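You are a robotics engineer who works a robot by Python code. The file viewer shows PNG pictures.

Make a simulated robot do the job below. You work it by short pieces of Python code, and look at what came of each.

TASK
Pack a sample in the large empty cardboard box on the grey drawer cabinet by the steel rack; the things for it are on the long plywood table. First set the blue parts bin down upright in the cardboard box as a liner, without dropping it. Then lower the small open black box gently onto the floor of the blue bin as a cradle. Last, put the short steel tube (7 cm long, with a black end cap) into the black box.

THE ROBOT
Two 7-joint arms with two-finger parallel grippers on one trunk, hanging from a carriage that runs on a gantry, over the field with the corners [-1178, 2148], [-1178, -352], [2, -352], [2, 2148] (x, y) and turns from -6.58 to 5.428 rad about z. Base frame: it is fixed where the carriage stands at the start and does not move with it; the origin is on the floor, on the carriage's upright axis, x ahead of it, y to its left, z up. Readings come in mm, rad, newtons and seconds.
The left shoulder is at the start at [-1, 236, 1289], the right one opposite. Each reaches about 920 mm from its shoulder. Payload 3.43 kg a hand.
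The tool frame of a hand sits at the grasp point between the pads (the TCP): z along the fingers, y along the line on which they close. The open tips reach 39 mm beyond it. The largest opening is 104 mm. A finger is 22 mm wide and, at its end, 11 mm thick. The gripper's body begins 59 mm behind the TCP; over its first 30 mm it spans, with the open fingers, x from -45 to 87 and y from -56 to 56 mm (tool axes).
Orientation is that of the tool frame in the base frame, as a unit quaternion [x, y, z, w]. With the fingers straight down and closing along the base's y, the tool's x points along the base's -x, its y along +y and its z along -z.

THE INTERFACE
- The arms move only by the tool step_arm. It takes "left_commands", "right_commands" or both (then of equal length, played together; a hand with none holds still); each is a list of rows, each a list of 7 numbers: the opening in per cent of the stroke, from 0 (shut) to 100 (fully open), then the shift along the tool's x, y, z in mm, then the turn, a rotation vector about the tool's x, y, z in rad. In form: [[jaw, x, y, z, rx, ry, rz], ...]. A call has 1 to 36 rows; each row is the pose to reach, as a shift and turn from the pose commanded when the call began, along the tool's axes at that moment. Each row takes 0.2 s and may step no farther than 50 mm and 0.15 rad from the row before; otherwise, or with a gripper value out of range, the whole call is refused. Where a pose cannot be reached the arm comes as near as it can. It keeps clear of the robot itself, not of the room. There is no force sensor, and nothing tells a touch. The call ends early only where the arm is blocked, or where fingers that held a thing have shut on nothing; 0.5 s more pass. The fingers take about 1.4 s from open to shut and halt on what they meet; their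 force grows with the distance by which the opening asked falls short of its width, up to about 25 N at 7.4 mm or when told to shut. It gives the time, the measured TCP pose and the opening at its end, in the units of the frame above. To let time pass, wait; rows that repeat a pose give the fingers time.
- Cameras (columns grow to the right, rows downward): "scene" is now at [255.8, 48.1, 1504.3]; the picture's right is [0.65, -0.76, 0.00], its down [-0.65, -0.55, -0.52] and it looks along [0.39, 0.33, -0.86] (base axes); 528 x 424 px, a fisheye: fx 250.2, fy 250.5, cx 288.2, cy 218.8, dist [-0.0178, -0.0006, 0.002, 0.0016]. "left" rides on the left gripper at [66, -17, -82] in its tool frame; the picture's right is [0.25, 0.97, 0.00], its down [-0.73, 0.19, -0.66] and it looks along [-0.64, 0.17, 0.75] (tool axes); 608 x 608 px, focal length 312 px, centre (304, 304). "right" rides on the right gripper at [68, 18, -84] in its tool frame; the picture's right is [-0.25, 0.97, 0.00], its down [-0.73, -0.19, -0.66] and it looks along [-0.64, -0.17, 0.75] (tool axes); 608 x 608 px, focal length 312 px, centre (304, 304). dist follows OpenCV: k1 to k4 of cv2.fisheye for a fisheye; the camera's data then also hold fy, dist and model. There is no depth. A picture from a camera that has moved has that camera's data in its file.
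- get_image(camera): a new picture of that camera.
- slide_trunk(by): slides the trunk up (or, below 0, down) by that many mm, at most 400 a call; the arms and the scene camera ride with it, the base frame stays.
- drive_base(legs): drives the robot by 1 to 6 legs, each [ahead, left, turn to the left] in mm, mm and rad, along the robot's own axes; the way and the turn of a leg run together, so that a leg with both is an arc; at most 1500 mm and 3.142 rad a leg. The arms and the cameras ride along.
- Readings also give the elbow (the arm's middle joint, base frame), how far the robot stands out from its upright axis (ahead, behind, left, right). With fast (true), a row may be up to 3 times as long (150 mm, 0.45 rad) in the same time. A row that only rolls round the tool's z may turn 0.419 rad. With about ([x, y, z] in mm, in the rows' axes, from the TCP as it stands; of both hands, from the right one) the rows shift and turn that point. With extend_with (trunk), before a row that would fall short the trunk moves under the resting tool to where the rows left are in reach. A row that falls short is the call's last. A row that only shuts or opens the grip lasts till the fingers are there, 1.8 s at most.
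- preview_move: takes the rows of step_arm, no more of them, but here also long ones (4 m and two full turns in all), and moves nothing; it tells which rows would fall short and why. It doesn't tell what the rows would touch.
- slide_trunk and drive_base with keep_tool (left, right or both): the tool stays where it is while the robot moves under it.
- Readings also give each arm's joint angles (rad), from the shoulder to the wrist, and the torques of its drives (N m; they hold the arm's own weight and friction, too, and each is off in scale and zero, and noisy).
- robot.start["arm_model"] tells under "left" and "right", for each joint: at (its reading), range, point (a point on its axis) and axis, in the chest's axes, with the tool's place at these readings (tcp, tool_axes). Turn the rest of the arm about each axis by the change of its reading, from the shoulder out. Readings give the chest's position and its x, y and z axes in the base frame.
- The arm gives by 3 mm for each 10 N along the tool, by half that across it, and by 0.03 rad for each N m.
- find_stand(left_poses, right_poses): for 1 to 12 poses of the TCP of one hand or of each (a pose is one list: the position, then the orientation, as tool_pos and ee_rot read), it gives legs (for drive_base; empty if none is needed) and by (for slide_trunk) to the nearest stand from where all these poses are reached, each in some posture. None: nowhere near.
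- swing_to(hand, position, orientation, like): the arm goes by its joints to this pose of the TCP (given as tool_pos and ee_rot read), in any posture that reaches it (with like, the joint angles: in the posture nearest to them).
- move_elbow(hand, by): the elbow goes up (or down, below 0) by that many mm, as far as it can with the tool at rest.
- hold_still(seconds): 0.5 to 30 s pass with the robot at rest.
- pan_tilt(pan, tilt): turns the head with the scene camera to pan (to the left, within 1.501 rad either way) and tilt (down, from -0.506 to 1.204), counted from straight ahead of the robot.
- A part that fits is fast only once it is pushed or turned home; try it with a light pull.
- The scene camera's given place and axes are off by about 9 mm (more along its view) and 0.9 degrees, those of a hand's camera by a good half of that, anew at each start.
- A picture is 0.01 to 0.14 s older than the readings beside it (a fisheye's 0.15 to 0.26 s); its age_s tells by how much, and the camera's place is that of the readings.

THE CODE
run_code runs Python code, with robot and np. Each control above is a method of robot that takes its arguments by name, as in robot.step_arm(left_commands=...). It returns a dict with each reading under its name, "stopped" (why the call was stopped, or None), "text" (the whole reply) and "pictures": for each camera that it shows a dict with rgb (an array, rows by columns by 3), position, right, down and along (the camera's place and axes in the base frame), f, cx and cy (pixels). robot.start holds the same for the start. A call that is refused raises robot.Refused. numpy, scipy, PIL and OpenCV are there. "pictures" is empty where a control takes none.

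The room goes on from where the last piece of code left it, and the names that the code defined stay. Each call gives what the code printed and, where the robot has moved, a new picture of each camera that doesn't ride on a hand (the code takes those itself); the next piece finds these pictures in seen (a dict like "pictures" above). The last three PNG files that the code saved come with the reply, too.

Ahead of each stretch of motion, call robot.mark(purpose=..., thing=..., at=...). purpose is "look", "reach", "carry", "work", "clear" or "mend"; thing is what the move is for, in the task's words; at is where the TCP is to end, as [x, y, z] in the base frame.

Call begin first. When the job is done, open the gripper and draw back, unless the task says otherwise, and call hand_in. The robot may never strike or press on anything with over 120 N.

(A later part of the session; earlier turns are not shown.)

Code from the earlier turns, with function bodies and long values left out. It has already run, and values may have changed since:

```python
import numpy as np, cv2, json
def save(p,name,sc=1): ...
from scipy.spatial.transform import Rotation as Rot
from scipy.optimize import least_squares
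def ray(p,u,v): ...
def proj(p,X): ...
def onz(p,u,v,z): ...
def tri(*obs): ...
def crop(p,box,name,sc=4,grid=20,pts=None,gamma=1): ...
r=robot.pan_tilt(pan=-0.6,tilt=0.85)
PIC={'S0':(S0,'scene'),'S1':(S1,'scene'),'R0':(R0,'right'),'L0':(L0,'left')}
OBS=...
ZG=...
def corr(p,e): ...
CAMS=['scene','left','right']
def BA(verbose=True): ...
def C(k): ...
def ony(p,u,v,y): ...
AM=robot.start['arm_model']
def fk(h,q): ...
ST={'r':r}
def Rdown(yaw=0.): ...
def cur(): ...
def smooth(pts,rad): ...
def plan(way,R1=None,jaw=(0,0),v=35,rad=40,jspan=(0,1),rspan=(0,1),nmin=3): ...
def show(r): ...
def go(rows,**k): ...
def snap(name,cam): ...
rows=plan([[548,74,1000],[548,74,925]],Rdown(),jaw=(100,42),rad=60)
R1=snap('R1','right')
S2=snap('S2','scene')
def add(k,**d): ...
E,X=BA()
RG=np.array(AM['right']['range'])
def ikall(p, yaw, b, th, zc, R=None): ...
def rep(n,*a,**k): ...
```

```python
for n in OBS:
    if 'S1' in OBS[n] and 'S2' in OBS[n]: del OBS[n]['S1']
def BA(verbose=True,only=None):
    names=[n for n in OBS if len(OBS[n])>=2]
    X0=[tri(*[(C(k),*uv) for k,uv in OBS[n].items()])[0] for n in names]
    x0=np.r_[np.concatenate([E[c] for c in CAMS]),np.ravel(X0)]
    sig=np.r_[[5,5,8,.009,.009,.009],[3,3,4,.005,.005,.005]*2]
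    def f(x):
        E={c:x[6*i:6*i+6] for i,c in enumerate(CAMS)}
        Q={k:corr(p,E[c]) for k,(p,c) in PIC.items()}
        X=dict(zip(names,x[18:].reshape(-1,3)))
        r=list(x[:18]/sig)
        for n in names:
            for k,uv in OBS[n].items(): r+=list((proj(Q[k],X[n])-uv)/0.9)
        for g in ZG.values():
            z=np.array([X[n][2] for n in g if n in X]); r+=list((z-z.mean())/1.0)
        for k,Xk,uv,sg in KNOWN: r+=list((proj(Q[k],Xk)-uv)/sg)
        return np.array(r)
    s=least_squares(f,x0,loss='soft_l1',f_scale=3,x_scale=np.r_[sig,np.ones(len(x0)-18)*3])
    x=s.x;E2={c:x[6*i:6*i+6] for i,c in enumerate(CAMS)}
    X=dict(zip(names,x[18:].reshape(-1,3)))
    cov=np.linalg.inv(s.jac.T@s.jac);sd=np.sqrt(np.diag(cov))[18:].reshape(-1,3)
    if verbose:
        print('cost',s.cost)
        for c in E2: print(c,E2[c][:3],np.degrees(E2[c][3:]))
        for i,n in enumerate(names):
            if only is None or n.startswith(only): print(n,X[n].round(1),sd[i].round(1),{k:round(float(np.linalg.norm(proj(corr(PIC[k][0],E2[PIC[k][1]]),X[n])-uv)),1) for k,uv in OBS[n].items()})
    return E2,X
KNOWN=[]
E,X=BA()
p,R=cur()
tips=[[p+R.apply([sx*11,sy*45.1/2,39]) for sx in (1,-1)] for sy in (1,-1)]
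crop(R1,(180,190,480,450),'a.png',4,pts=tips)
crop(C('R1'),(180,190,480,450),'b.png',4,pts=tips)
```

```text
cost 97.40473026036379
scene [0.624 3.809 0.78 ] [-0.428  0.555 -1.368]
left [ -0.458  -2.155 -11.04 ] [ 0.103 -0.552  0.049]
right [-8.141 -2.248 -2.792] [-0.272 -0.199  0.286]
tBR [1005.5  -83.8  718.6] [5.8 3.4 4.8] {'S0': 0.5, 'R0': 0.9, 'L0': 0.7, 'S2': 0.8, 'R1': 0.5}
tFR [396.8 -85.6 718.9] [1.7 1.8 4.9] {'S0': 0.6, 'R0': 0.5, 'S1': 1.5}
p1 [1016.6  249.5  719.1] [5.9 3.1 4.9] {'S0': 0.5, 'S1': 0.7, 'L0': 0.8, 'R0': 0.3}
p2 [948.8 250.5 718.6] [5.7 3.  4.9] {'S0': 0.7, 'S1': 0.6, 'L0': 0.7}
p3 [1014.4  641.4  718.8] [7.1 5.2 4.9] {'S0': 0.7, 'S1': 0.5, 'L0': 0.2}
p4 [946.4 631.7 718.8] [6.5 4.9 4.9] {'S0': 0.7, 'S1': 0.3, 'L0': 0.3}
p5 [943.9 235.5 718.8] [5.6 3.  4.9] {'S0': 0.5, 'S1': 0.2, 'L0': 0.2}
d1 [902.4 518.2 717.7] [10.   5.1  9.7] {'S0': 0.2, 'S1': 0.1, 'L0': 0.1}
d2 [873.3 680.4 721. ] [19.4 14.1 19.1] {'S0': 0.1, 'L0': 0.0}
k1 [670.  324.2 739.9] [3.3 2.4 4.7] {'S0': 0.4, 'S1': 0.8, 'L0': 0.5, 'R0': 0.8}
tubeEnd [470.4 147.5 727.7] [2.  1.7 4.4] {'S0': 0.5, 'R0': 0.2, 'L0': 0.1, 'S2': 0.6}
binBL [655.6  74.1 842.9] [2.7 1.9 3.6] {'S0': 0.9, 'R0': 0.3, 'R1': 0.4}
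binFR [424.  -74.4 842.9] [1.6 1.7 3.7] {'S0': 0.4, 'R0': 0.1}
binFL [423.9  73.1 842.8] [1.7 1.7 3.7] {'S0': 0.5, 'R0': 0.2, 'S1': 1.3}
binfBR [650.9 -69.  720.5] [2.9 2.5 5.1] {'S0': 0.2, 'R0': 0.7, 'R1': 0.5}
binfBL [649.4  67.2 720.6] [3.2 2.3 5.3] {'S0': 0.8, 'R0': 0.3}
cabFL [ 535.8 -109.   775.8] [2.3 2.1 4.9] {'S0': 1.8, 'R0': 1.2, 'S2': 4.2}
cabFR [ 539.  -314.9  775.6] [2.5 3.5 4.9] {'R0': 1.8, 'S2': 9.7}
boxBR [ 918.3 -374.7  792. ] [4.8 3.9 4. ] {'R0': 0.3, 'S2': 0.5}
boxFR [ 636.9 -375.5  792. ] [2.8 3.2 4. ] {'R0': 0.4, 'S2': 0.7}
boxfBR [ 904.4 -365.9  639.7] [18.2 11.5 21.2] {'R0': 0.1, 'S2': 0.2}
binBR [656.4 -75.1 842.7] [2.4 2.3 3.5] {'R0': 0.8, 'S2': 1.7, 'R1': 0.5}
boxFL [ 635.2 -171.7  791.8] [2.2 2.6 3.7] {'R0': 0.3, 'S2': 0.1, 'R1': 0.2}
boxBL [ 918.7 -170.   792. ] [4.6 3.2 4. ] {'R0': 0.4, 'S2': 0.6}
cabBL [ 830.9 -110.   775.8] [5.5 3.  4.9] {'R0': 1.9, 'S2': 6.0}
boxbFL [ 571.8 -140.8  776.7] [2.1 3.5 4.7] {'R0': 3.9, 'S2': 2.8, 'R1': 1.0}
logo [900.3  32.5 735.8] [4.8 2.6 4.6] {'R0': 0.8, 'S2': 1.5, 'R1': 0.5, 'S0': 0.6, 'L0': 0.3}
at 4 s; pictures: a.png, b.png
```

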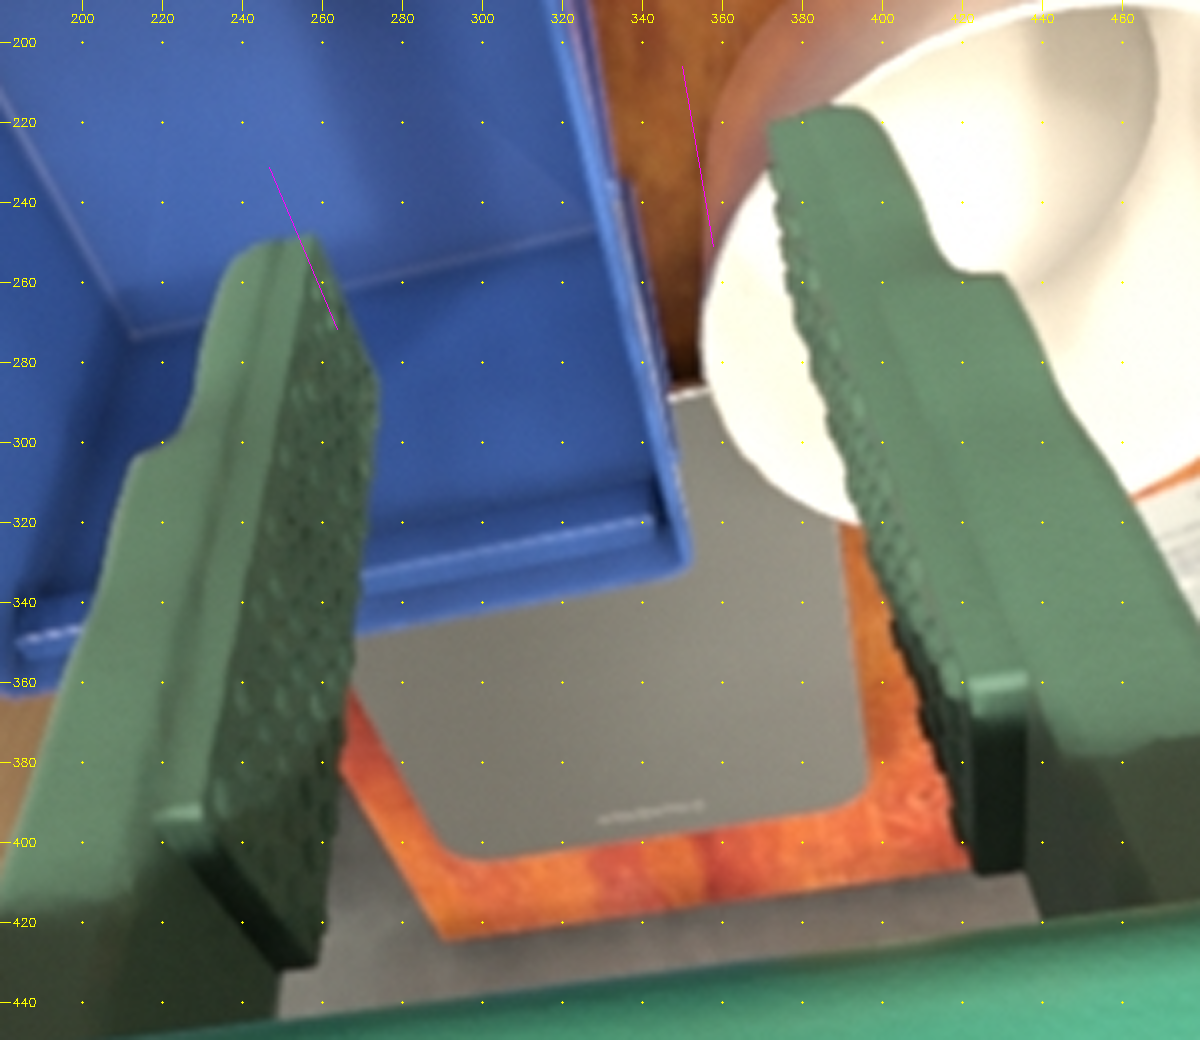

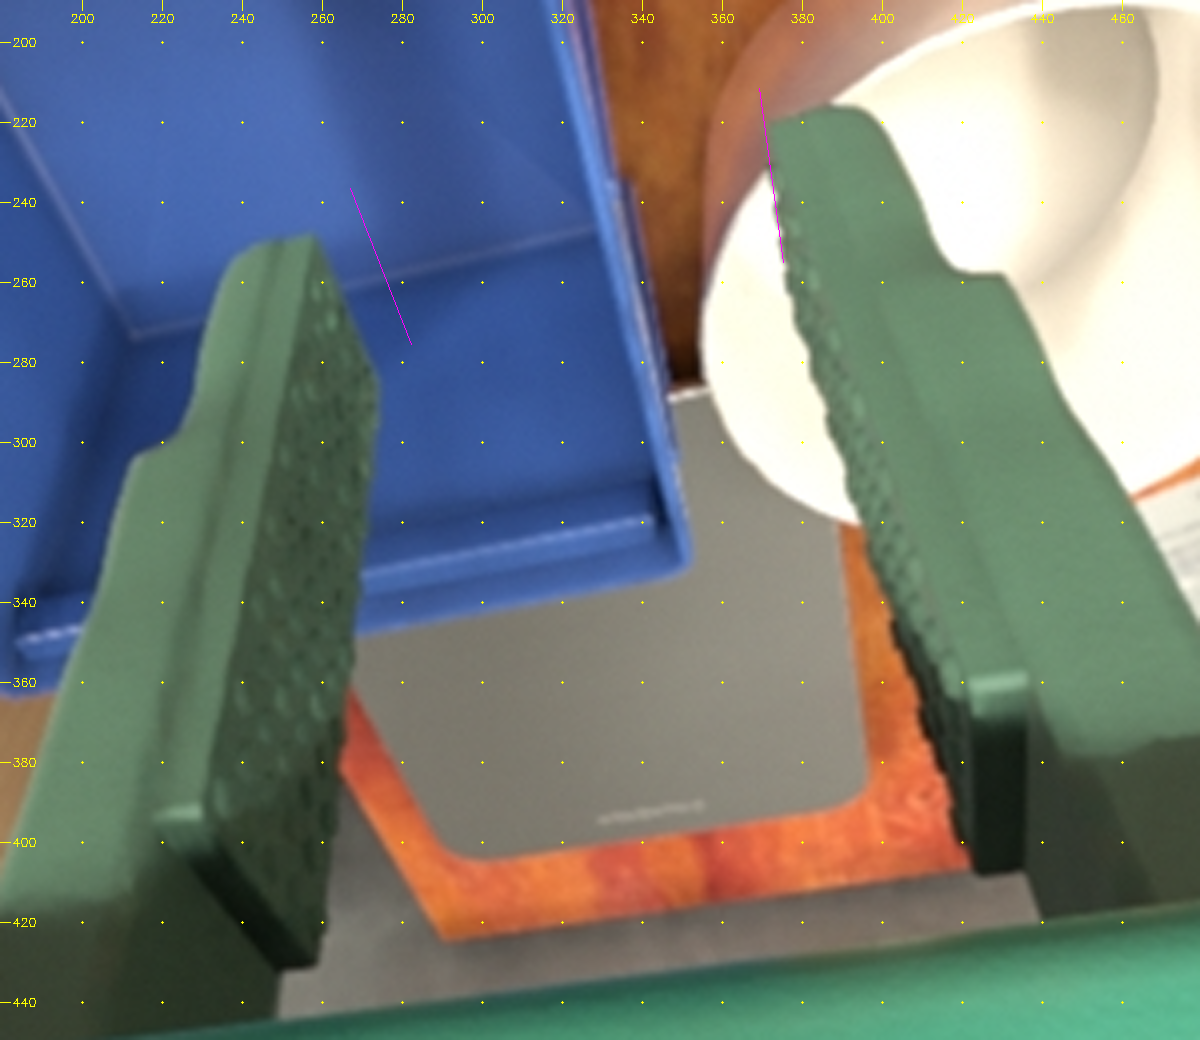

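```python
del OBS['boxbFL']['R1']
E,X=BA()
p,R=cur()
CT={k:v for k,v in R1.items() if k!='rgb'}
CT['position']=R.inv().apply(R1['position']-p)
for k in('right','down','along'): CT[k]=R.inv().apply(R1[k])
print(CT)
FO=[(104.1,{(-1,1,0):(200.5,250.5),(-1,-1,0):(220.5,285),(-1,1,1):(144,376),(-1,-1,1):(180,411),(1,1,0):(440,190),(1,1,1):(536,303),(1,-1,1):(521,358)}),
(45.1,{(-1,1,0):(258.5,248),(-1,-1,0):(274,286),(-1,1,1):(230,392),(-1,-1,1):(258.5,431),(1,1,0):(371.5,220),(1,1,1):(422,359),(1,-1,1):(423,408)})]
def ff(x):
    Q=corr(CT,x[:6]);r=list(x[:6]/[3,3,4,.005,.005,.005]);hw,hw2,L,dw=x[6:10]
    for i,(w,o) in enumerate(FO):
        for (sy,sx,b),uv in o.items(): r+=list(proj(Q,[sx*(hw2 if b else hw),sy*(w+dw)/2,x[10+i]-b*L])-uv)
    r.append((x[10]-39)/.7)
    return np.array(r)
s=least_squares(ff,np.r_[np.zeros(6),10,10,50,0,39,26]);print(s.x[:3],np.degrees(s.x[3:6]),s.x[6:],s.fun.round(1))
```

```text
cost 23.645576703856804
scene [2.471 1.515 0.207] [-0.338  0.393 -1.324]
left [ 0.73  -0.729 -8.695] [-0.012 -0.328  0.037]
right [-5.264 -1.791  0.854] [-0.306 -0.173  0.323]
tBR [1013.9  -82.7  713.7] [5.8 3.4 4.7] {'S0': 0.7, 'R0': 0.7, 'L0': 0.8, 'S2': 0.3, 'R1': 0.8}
tFR [400.4 -84.  713.9] [1.7 1.7 4.8] {'S0': 0.5, 'R0': 0.1, 'S1': 0.7}
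p1 [1025.2  253.4  714.3] [5.9 3.  4.8] {'S0': 0.7, 'S1': 0.4, 'L0': 1.0, 'R0': 0.4}
p2 [957.4 254.  713.7] [5.8 3.  4.8] {'S0': 0.5, 'S1': 0.8, 'L0': 0.7}
p3 [1024.4  649.8  713.9] [7.2 5.1 4.8] {'S0': 0.9, 'S1': 0.6, 'L0': 0.2}
p4 [955.3 639.7 713.9] [6.6 4.9 4.8] {'S0': 0.8, 'S1': 0.4, 'L0': 0.4}
p5 [952.3 238.8 713.9] [5.7 3.  4.8] {'S0': 0.5, 'S1': 0.1, 'L0': 0.2}
d1 [910.3 524.4 713.2] [10.2  5.2  9.8] {'S0': 0.4, 'S1': 0.3, 'L0': 0.1}
d2 [879.3 687.6 718. ] [19.6 14.3 19.2] {'S0': 0.0, 'L0': 0.0}
k1 [674.7 327.6 736.4] [3.3 2.4 4.6] {'S0': 0.6, 'S1': 0.9, 'L0': 0.4, 'R0': 0.8}
tubeEnd [474.  149.9 724.7] [2.  1.7 4.2] {'S0': 0.6, 'R0': 0.4, 'L0': 0.0, 'S2': 0.7}
binBL [659.7  76.3 840.1] [2.7 1.9 3.5] {'S0': 0.7, 'R0': 0.2, 'R1': 0.4}
binFR [427.6 -72.2 840. ] [1.6 1.7 3.6] {'S0': 0.2, 'R0': 0.1}
binFL [427.5  75.4 840. ] [1.7 1.6 3.6] {'S0': 0.7, 'R0': 0.0, 'S1': 0.8}
binfBR [654.5 -66.8 718.1] [2.9 2.5 5. ] {'S0': 0.1, 'R0': 0.6, 'R1': 0.4}
binfBL [653.3  69.7 718.2] [3.3 2.3 5.2] {'S0': 0.7, 'R0': 0.3}
cabFL [ 593.2 -135.3  613.3] [ 5.5  3.1 14.4] {'S0': 0.8, 'R0': 0.7, 'S2': 0.8}
cabFR [ 594.5 -415.6  613.3] [ 5.5  8.7 14.4] {'R0': 0.1, 'S2': 0.2}
boxBR [ 926.3 -375.9  787.1] [4.9 4.  3.9] {'R0': 0.2, 'S2': 0.4}
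boxFR [ 642.4 -376.3  787.1] [2.8 3.2 3.9] {'R0': 0.3, 'S2': 0.7}
boxfBR [ 925.3 -374.9  618.6] [18.7 11.8 21.7] {'R0': 0.1, 'S2': 0.2}
binBR [660.5 -73.4 839.8] [2.4 2.3 3.4] {'R0': 0.5, 'S2': 1.2, 'R1': 0.5}
boxFL [ 640.2 -171.4  787.3] [2.3 2.6 3.6] {'R0': 0.5, 'S2': 0.7, 'R1': 0.2}
boxBL [ 926.8 -169.5  787.2] [4.7 3.2 3.9] {'R0': 0.2, 'S2': 0.3}
cabBL [ 992.8 -135.3  613.3] [14.3  4.  14.4] {'R0': 0.1, 'S2': 0.2}
boxbFL [ 642.5 -172.2  613.3] [ 6.6  3.8 14.4] {'R0': 0.1, 'S2': 0.3}
logo [907.3  34.5 731.4] [4.9 2.6 4.5] {'R0': 0.9, 'S2': 1.2, 'R1': 0.6, 'S0': 0.4, 'L0': 0.2}
{'position': array([ 67.835,  17.7  , -83.629]), 'right': array([-0.252,  0.968, -0.002]), 'down': array([-0.729, -0.191, -0.657]), 'along': array([-0.636, -0.165,  0.754]), 'f': 312.1, 'cx': 304.0, 'cy': 304.0, 'age_s': 0.03}
[-6.396 -0.298 -3.585] [-0.062 -0.157  0.449] [10.594 10.495 69.504  2.195 39.072 28.336] [-2.1 -0.1 -0.9 -0.2 -0.5  1.6  0.3 -0.3 -0.   0.3 -0.7 -0.9 -0.1  0.3
 -0.4  0.5  0.6  0.3 -0.4 -0.2 -0.1 -0.2  0.5  0.2 -0.4 -0.4  0.3 -0.5
 -0.4  0.3 -0.   1.1  0.5 -0.4  0.1]
at 4 s; pictures: none, as the robot has not moved
```

```python
robot.mark(purpose='reach',thing='blue parts bin',at=[553,74,825])
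r=show(robot.drive_base(legs=[[0,0,1.1]],keep_tool='right'));print(r['text'])
robot.mark(purpose='look',thing='cardboard box',at=[float(v) for v in cur()[0]])
show(robot.pan_tilt(pan=-1.3,tilt=0.9))
R2=snap('R2','right');S3=snap('S3','scene')
def ring(*n): return [X[k] for k in n+n[:1]]
crop(C('R2'),(0,0,608,480),'a.png',2,grid=40,pts=[ring('binFL','binBL','binBR','binFR'),ring('boxFL','boxBL','boxBR','boxFR')])
crop(C('S3'),(200,130,440,370),'b.png',5,pts=[[X[k]] for k in X])
```

```text
t 13.7 stopped None tcp [551.6  75.2 924.4] rot err deg [0.229 0.    0.115] w 45.1
 q [0.618, -0.579, 1.093, 1.433, 2.133, 2.534, 2.615] tau [0.22, 9.21, 15.72, 9.1, -0.05, 0.12, -0.08] elbow [231.5, -92.8, 1034.0] chest [-0.3, -0.8, 1292.9] base [-4.7, -2.2, 1.109]
time: 13.7
left_tool_pos: [-136.8, 621.2, 1063.2]
left_ee_rot: [-0.524, 0.852, 0.0, 0.0]
left_width: 103.9
left_joint angles: [0.323, 0.028, 1.323, 0.71, 1.84, 2.868, 1.517]
left_joint torques: [-1.38, 17.13, 17.64, 9.55, -0.19, 0.07, -0.08]
left_elbow: [-188.3, 275.3, 1131.5]
right_tool_pos: [551.6, 75.2, 924.4]
right_ee_rot: [-0.001, 1.0, 0.002, 0.0]
right_width: 45.1
right_joint angles: [0.618, -0.579, 1.093, 1.433, 2.133, 2.534, 2.615]
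right_joint torques: [0.22, 9.21, 15.72, 9.1, -0.05, 0.12, -0.08]
right_elbow: [231.5, -92.8, 1034.0]
trunk travel left (down, up): [-306.0, 334.0]
robot x, y, heading: [-4.7, -2.2, 1.109]
stands out: [544.0, 161.0, 467.0, 515.0]
chest position: [-0.3, -0.8, 1292.9]
chest axes: [[0.4512, 0.8924, 0.0], [-0.8924, 0.4512, -0.0001], [0.0, 0.0, 1.0]]
head pan, tilt: [-0.599, 0.848]
t 15.2 stopped None tcp [551.5  75.3 924.4] rot err deg [0.229 0.    0.115] w 45.1
 q [0.618, -0.579, 1.093, 1.433, 2.133, 2.534, 2.615] tau [0.31, 9.1, 15.54, 8.35, -0.1, 0.08, -0.12] elbow [231.5, -92.8, 1034.0] chest [-0.3, -0.8, 1292.9] base [-4.7, -2.2, 1.109]
at 15 s; pictures: scene, a.png, b.png
```

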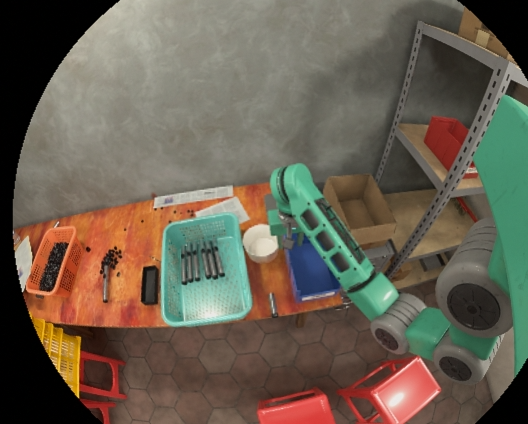

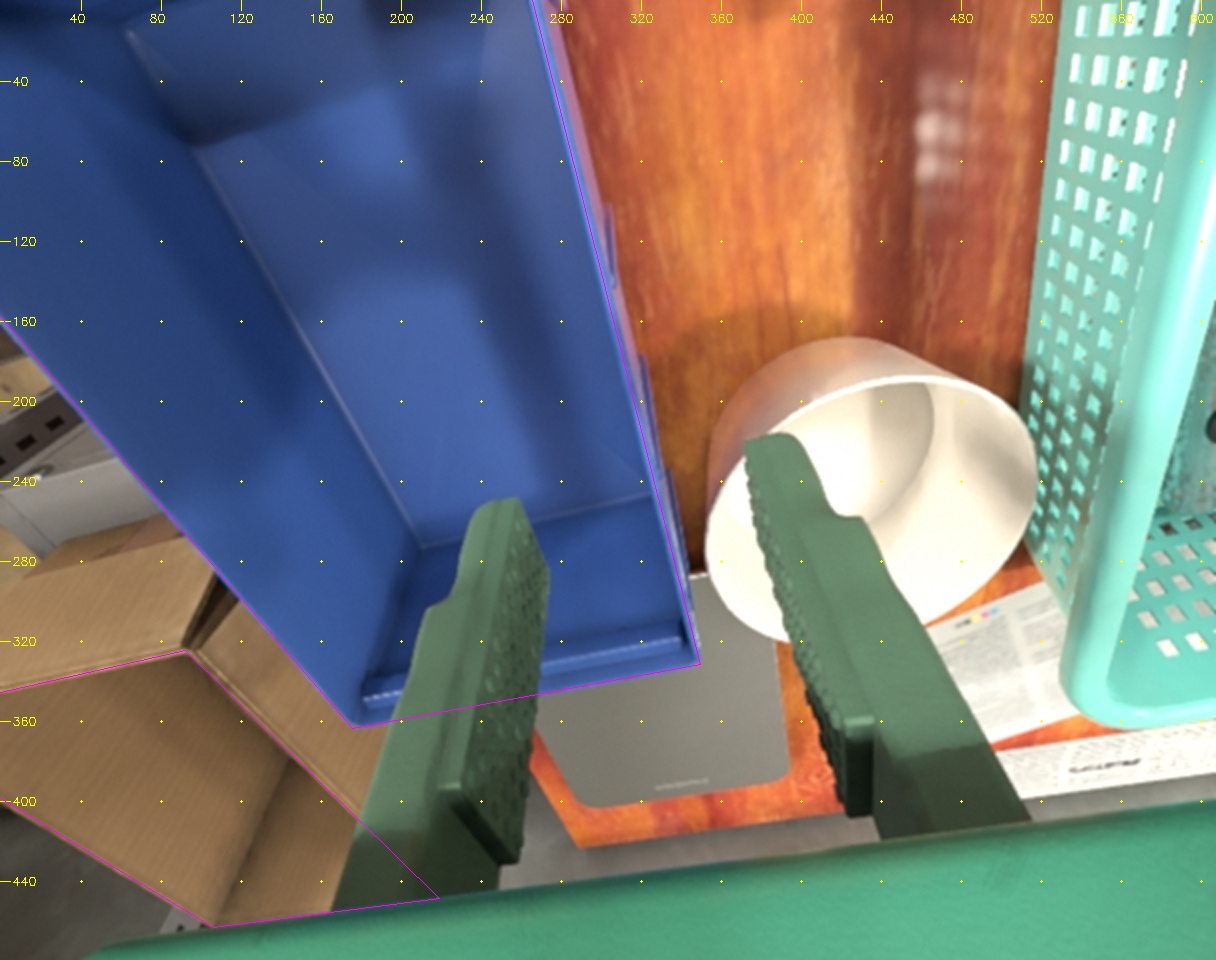

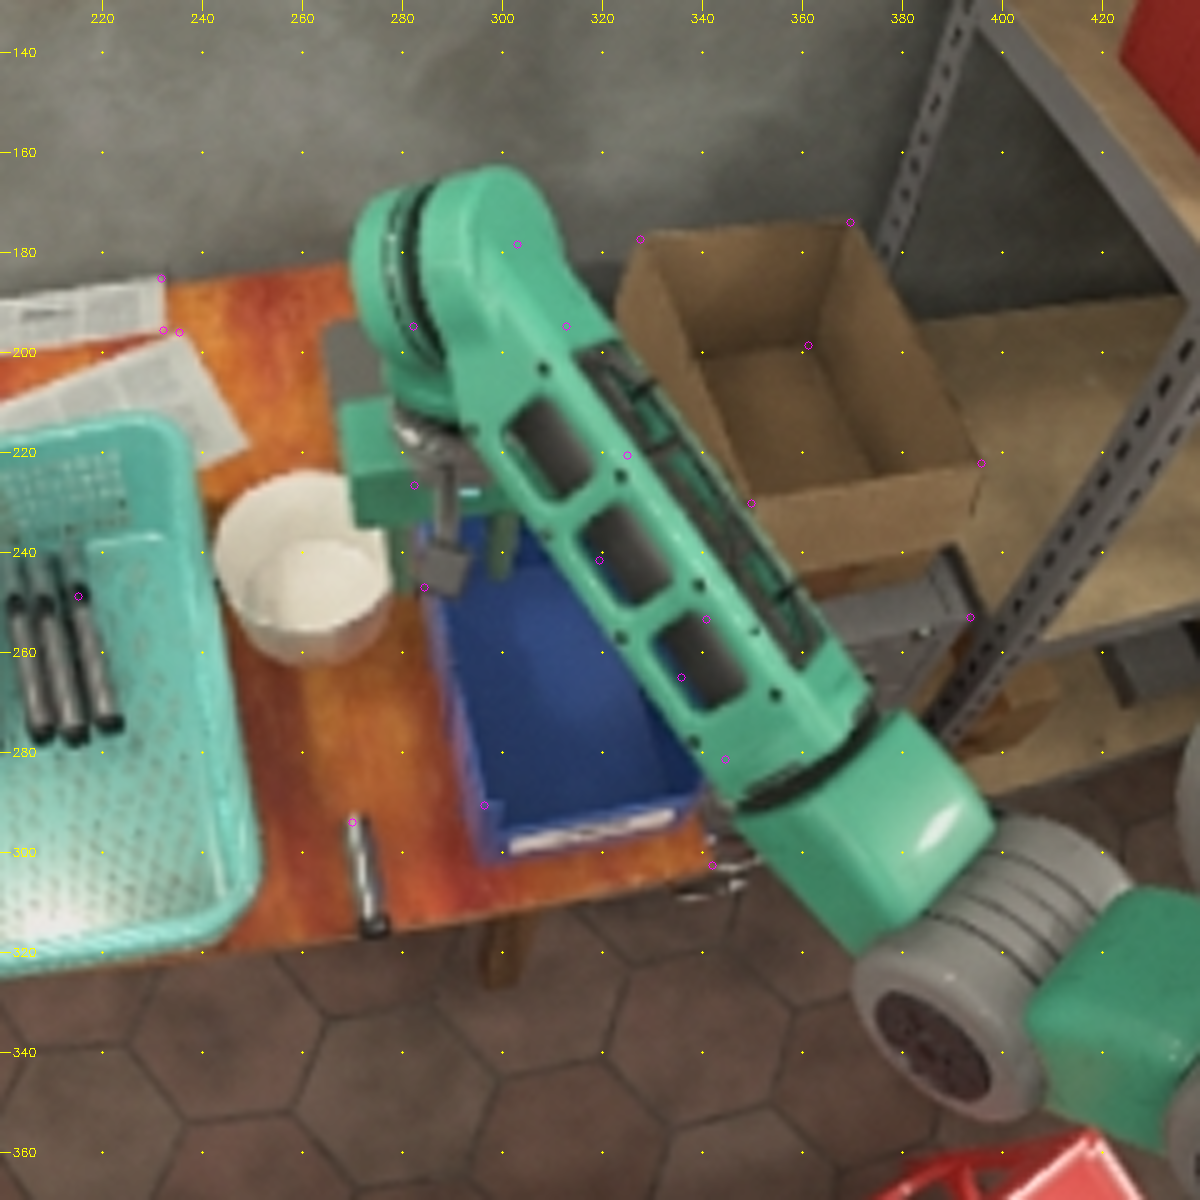

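```python
add('S3',boxBL=(328,176.5),boxBR=(369.5,173),boxFR=(395.5,222.5),boxfBR=(361,198.5),cabFR=(393.5,253),p1=(232,184.5),p2=(232.5,196),p5=(236.5,196),k1=(215.5,248),tubeEnd=(271,294))
add('R2',boxBR=(107,463))
for n in ('binFL',): del OBS[n]['S1']
def BA(verbose=True,only=None):
    global FP
    names=[n for n in OBS if len(OBS[n])>=2]
    X0=[tri(*[(C(k),*uv) for k,uv in OBS[n].items()])[0] for n in names]
    nf=4+len(FO)
    x0=np.r_[np.concatenate([E[c] for c in CAMS]),[10.5,10.5,69,1.5],[20+.182*w for w,o in FO],np.ravel(X0)]
    sig=np.r_[[5,5,8,.009,.009,.009],[3,3,4,.005,.005,.005]*2]
    def f(x):
        E={c:x[6*i:6*i+6] for i,c in enumerate(CAMS)}
        Q={k:corr(p,E[c]) for k,(p,c) in PIC.items()}
        X=dict(zip(names,x[18+nf:].reshape(-1,3)))
        r=list(x[:18]/sig)
        for n in names:
            for k,uv in OBS[n].items(): r+=list((proj(Q[k],X[n])-uv)/(0.6 if k[0]=='S' else .9))
        for g in ZG.values():
            z=np.array([X[n][2] for n in g if n in X]); r+=list((z-z.mean())/1.0)
        Qt=corr(CT,E['right']);hw,hw2,L,dw=x[18:22]
        for i,(w,o) in enumerate(FO):
            for (sy,sx,b),uv in o.items(): r+=list((proj(Qt,[sx*(hw2 if b else hw),sy*(w+dw)/2,x[22+i]-b*L])-uv)/1.3)
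        r.append((x[22]-39)/.7)
        r+=EXTRA(X)
        return np.array(r)
    s=least_squares(f,x0,loss='soft_l1',f_scale=3,x_scale=np.r_[sig,np.ones(len(x0)-18)*3])
    x=s.x;E2={c:x[6*i:6*i+6] for i,c in enumerate(CAMS)};FP=x[18:18+nf]
    X=dict(zip(names,x[18+nf:].reshape(-1,3)))
    cov=np.linalg.inv(s.jac.T@s.jac);sd=np.sqrt(np.diag(cov))[18+nf:].reshape(-1,3)
    if verbose:
        print('cost',s.cost,'finger',FP)
        for c in E2: print(c,E2[c][:3],np.degrees(E2[c][3:]))
        for i,n in enumerate(names):
            if only is None or n.startswith(only): print(n,X[n].round(1),sd[i].round(1),{k:round(float(np.linalg.norm(proj(corr(PIC[k][0],E2[PIC[k][1]]),X[n])-uv)),1) for k,uv in OBS[n].items()})
    return E2,X
def EXTRA(X): return list((X['boxfBR'][:2]-X['boxBR'][:2]-[-3,3])/2)+list((X['boxbFL'][:2]-X['boxFL'][:2])/2)
E,X=BA(only=('t','b','c'))
def onx(p,u,v,x):
    o,d=ray(p,u,v); return o+d*(x-o[0])/d[0]
for uv in [(371.5,220),(393,216),(400,221),(415,254),(430,258),(445,290),(480,345),(515,410)]: print(onx(corr(CT,E['right']),*uv,11)-[0,45.1/2,0])
for uv in [(120,471),(300,444),(600,400)]: print('body',onz(corr(CT,E['right']),*uv,-59))
```

```text
cost 40.43255767864651 finger [10.571 10.538 69.038  2.086 39.183 28.465]
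scene [ 1.378  1.204 -1.082] [-0.362  0.45  -1.327]
left [ -0.402  -0.065 -12.601] [-0.006 -0.391  0.078]
right [-6.491 -1.038 -3.017] [-0.303 -0.107  0.413]
tBR [1007.5  -81.9  719.8] [3.8 2.1 2.9] {'S0': 0.5, 'R0': 0.8, 'L0': 0.7, 'S2': 0.2, 'R1': 0.5}
tFR [398.5 -83.2 720.1] [1. 1. 3.] {'S0': 0.6, 'R0': 0.4, 'S1': 0.7}
tubeEnd [471.7 149.1 730. ] [1.2 1.1 2.8] {'S0': 0.5, 'R0': 0.8, 'L0': 0.1, 'S2': 0.4, 'S3': 0.7}
binBL [656.9  75.9 844.2] [1.9 0.7 2.1] {'S0': 0.6, 'R0': 0.1, 'R1': 0.4}
binFR [425.6 -72.1 844.1] [0.9 0.9 2.2] {'S0': 0.3, 'R0': 0.2}
binFL [425.3  75.1 844. ] [0.9 0.9 2.2] {'S0': 0.5, 'R0': 0.3}
binfBR [651.8 -66.6 722.5] [2.3 1.8 4. ] {'S0': 0.1, 'R0': 0.5, 'R1': 0.4}
binfBL [651.1  69.2 722.6] [2.7 1.6 4.2] {'S0': 0.7, 'R0': 0.6}
cabFL [ 590.1 -135.   621.2] [2.4 1.7 5.7] {'S0': 0.6, 'R0': 1.3, 'S2': 0.6}
cabFR [ 590.5 -411.7  621.2] [2.6 3.5 5.6] {'R0': 0.2, 'S2': 0.1, 'S3': 0.2}
boxBR [ 925.  -375.8  790.1] [2.9 2.7 2.1] {'R0': 0.2, 'S2': 0.3, 'S3': 0.6, 'R2': 0.2}
boxFR [ 639.6 -375.3  790.2] [1.9 2.1 2.2] {'R0': 0.4, 'S2': 0.4, 'S3': 0.6}
boxfBR [ 921.8 -372.9  623.4] [3.4 2.8 4.5] {'R0': 0.4, 'S2': 0.1, 'S3': 0.2}
binBR [657.4 -73.2 843.8] [1.6 1.4 1.9] {'R0': 0.7, 'S2': 0.9, 'R1': 0.5}
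boxFL [ 638.1 -171.5  790.5] [1.4 1.5 2. ] {'R0': 0.6, 'S2': 0.5, 'R1': 0.4}
boxBL [ 925.3 -169.9  790.3] [3.2 2.1 2.2] {'R0': 0.2, 'S2': 0.4, 'S3': 0.6}
cabBL [ 986.1 -134.1  621.2] [5.7 2.5 5.7] {'R0': 0.2, 'S2': 0.1}
boxbFL [ 638.4 -171.1  621.2] [2.2 1.7 5.5] {'R0': 0.3, 'S2': 0.1}
[11.     1.092 27.971]
[11.     9.188 27.044]
[11.    10.687 22.094]
[11.    10.172 -0.376]
[11.    13.68  -4.103]
[ 11.     13.004 -19.553]
[ 11.     13.941 -39.355]
[ 11.     13.684 -55.101]
body [ 14.766 -43.199 -59.   ]
body [ 16.624  -3.405 -59.   ]
body [ 18.576  45.37  -59.   ]
at 15 s; pictures: none, as the robot has not moved
```

```python
robot.mark(purpose='reach',thing='blue parts bin',at=[552,74.5,835])
show(robot.slide_trunk(by=-89))
R3=snap('R3','right')
crop(C('R3'),(0,0,608,480),'a.png',2,grid=40,pts=[[X['binBL'],X['binBR']],[X['binBL'],X['binBL']-[170,0,0]],[X['binfBL'],X['binfBR']]])
```

```text
t 16.8 stopped None tcp [552.6  74.9 835.2] rot err deg [ 0.229 -0.115  0.115] w 45.1
 q [0.618, -0.565, 1.066, 1.449, 2.129, 2.538, 2.611] tau [-0.68, 9.61, 14.95, 8.66, 0.09, 0.1, -0.01] elbow [230.9, -95.5, 945.7] chest [-0.1, 0.9, 1206.9] base [-4.7, -2.2, 1.109]
at 17 s; pictures: scene, a.png
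```

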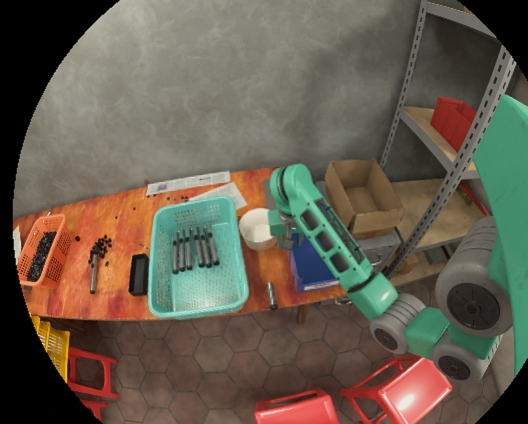

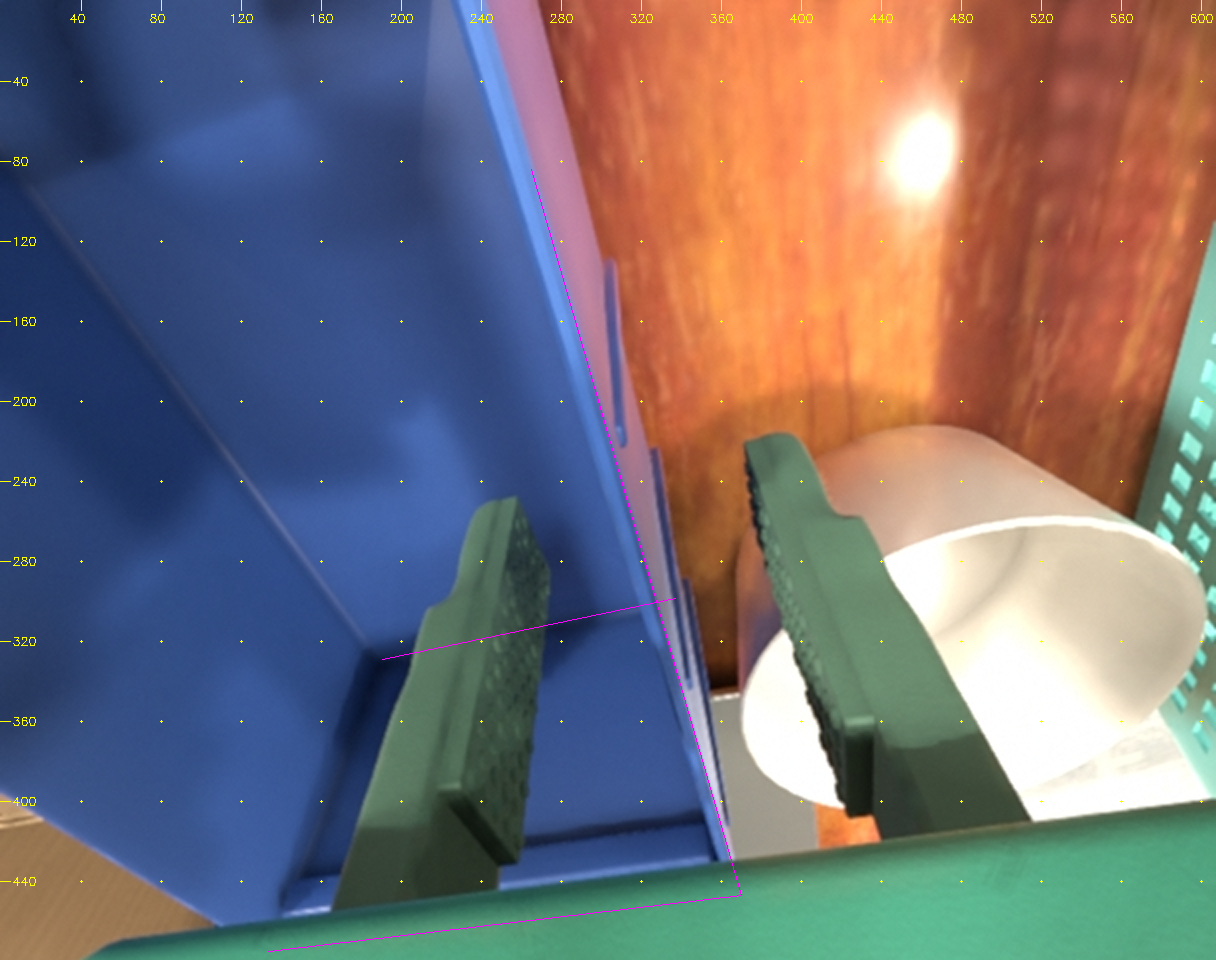

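```python
for uv in [(234,0),(296,200),(320,290)]: print(onz(C('R3'),*uv,844))
go([[0,0,-1.5,0,0,0,0],[0,0,-1.5,0,0,0,0],[0,0,-1.5,0,0,0,0],[0,0,-1.5,0,0,0,0]])
R4=snap('R4','right');G_bin=cur();tau0=np.array(ST['r']['right_joint torques'])
crop(C('R4'),(0,0,608,480),'a.png',2,grid=40)
rows=plan([[552,72,925],[700,-100,945],[792,-203,945]],jaw=(0,0),v=28,rad=[45,100])
print(len(rows),robot.preview_move(right_commands=rows)['text'])
rows=plan([[552,72,925],[700,-100,945],[792,-203,945],[792,-203,735]],jaw=(0,0),v=40,rad=[45,100,10])
print(len(rows),robot.preview_move(right_commands=rows)['text'])
```

```text
[474.021  74.78  844.   ]
[511.81   75.301 844.   ]
[541.94   74.533 844.   ]
t 18.1 stopped None tcp [552.9  72.9 835.7] rot err deg [-0.458  0.    -0.115] w 3.1
 q [0.616, -0.567, 1.073, 1.442, 2.112, 2.545, 2.604] tau [-0.69, 8.41, 14.28, 8.31, 0.56, 0.27, -0.01] elbow [232.5, -96.3, 948.0] chest [-0.1, 0.7, 1206.9] base [-4.7, -2.2, 1.109]
19 every row is in reach
20 every row is in reach
at 18 s; pictures: scene, a.png
```

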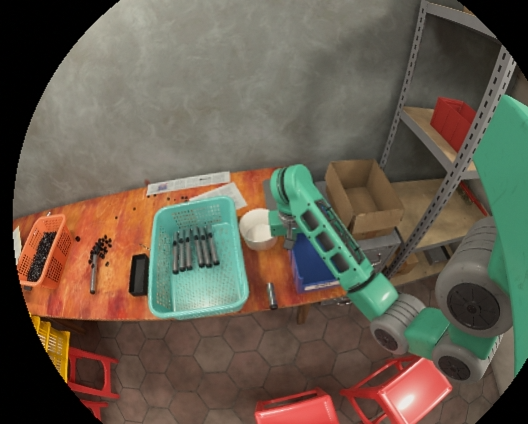

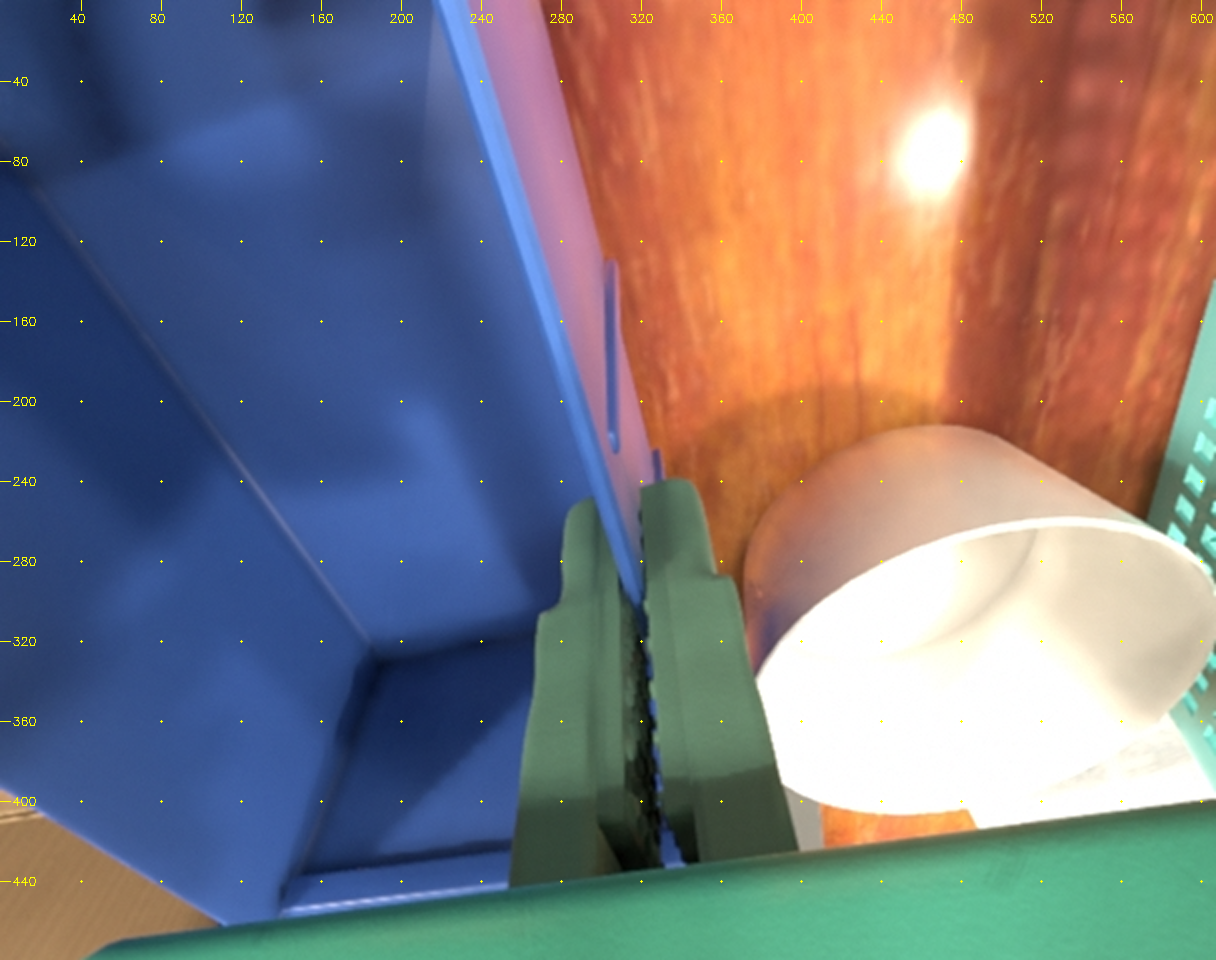

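```python
robot.mark(purpose='carry',thing='blue parts bin',at=[796,-204,739])
go(plan([[552,72,890],[570,50,930]],Rdown(),jaw=(0,0),v=20,rad=25))
R5=snap('R5','right');S5=snap('S5','scene')
crop(C('R5'),(0,0,608,480),'a.png',2,grid=40)
crop(C('S5'),(220,130,440,350),'b.png',5)
```

```text
t 20.4 stopped None tcp [569.3  50.1 930.3] rot err deg [ 0.573 -0.115  0.115] w 3.1
 q [0.7, -0.693, 1.515, 1.236, 1.883, 2.831, 2.281] tau [-0.29, 11.36, 18.44, 10.06, -0.23, -0.12, -0.03] elbow [249.6, -90.7, 999.6] chest [-1.2, 0.2, 1207.6] base [-4.7, -2.2, 1.109]
at 20 s; pictures: scene, a.png, b.png
```

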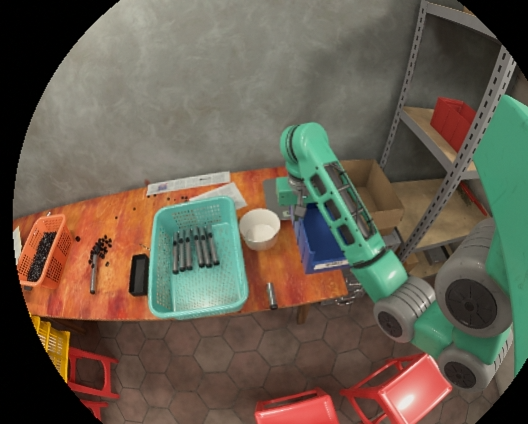

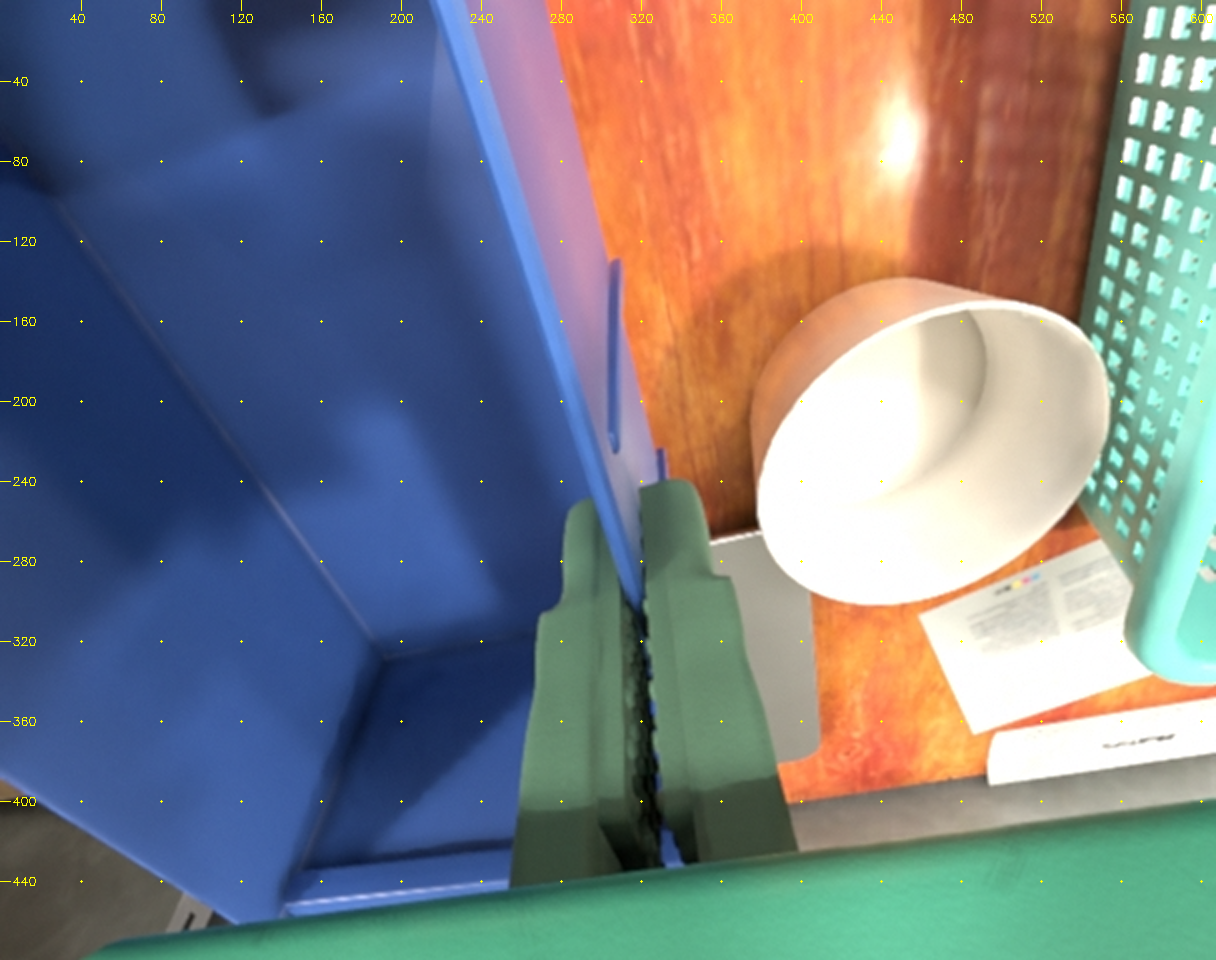

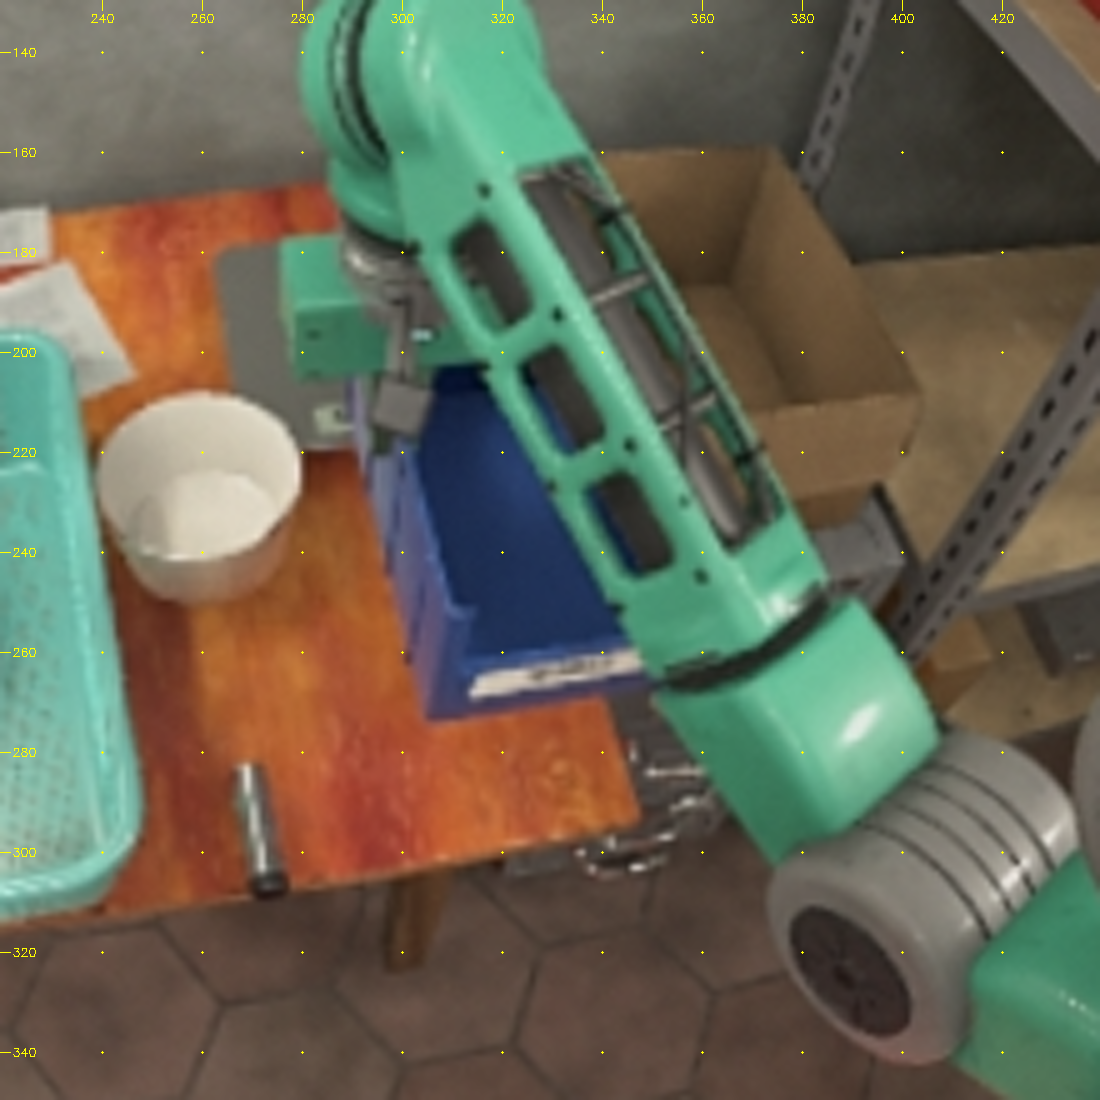

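```python
Rbin=Rot.from_euler('x',-1.7,degrees=True)*Rdown()
go(plan([[690,-90,945],[795,-204,940],[796,-204,918]],Rbin,jaw=(0,0),v=26,rad=[80,15]))
R6=snap('R6','right');S6=snap('S6','scene')
def binbox():
    p,R=cur();T=lambda q:p+R.apply(G_bin[1].inv().apply(np.array(q)-G_bin[0]))
    top=[T(q) for q in ring('binFL','binBL','binBR','binFR')]
    bot=[T(q-[0,0,124]) for q in ring('binFL','binBL','binBR','binFR')]
    return [top,bot]
print(np.array(binbox()[1]))
BOX=ring('boxFL','boxBL','boxBR','boxFR')
crop(C('R6'),(0,0,608,480),'a.png',2,grid=40,pts=[BOX])
crop(C('S6'),(280,90,440,260),'b.png',6,pts=[BOX]+binbox())
```

```text
t 24.2 stopped None tcp [ 795.9 -204.5  917.3] rot err deg [-1.49   0.115 -0.115] w 3.1
 q [1.26, 0.387, 0.874, 0.642, 2.171, 2.445, 2.033] tau [-0.58, 23.93, 20.44, 9.84, -0.37, -0.06, -0.08] elbow [431.7, -142.7, 1044.8] chest [-1.1, 0.3, 1207.5] base [-4.7, -2.2, 1.109]
[[ 668.025 -204.403  801.848]
 [ 899.654 -203.554  801.591]
 [ 900.129 -352.656  803.865]
 [ 668.332 -351.595  804.593]
 [ 668.025 -204.403  801.848]]
at 24 s; pictures: scene, a.png, b.png
```

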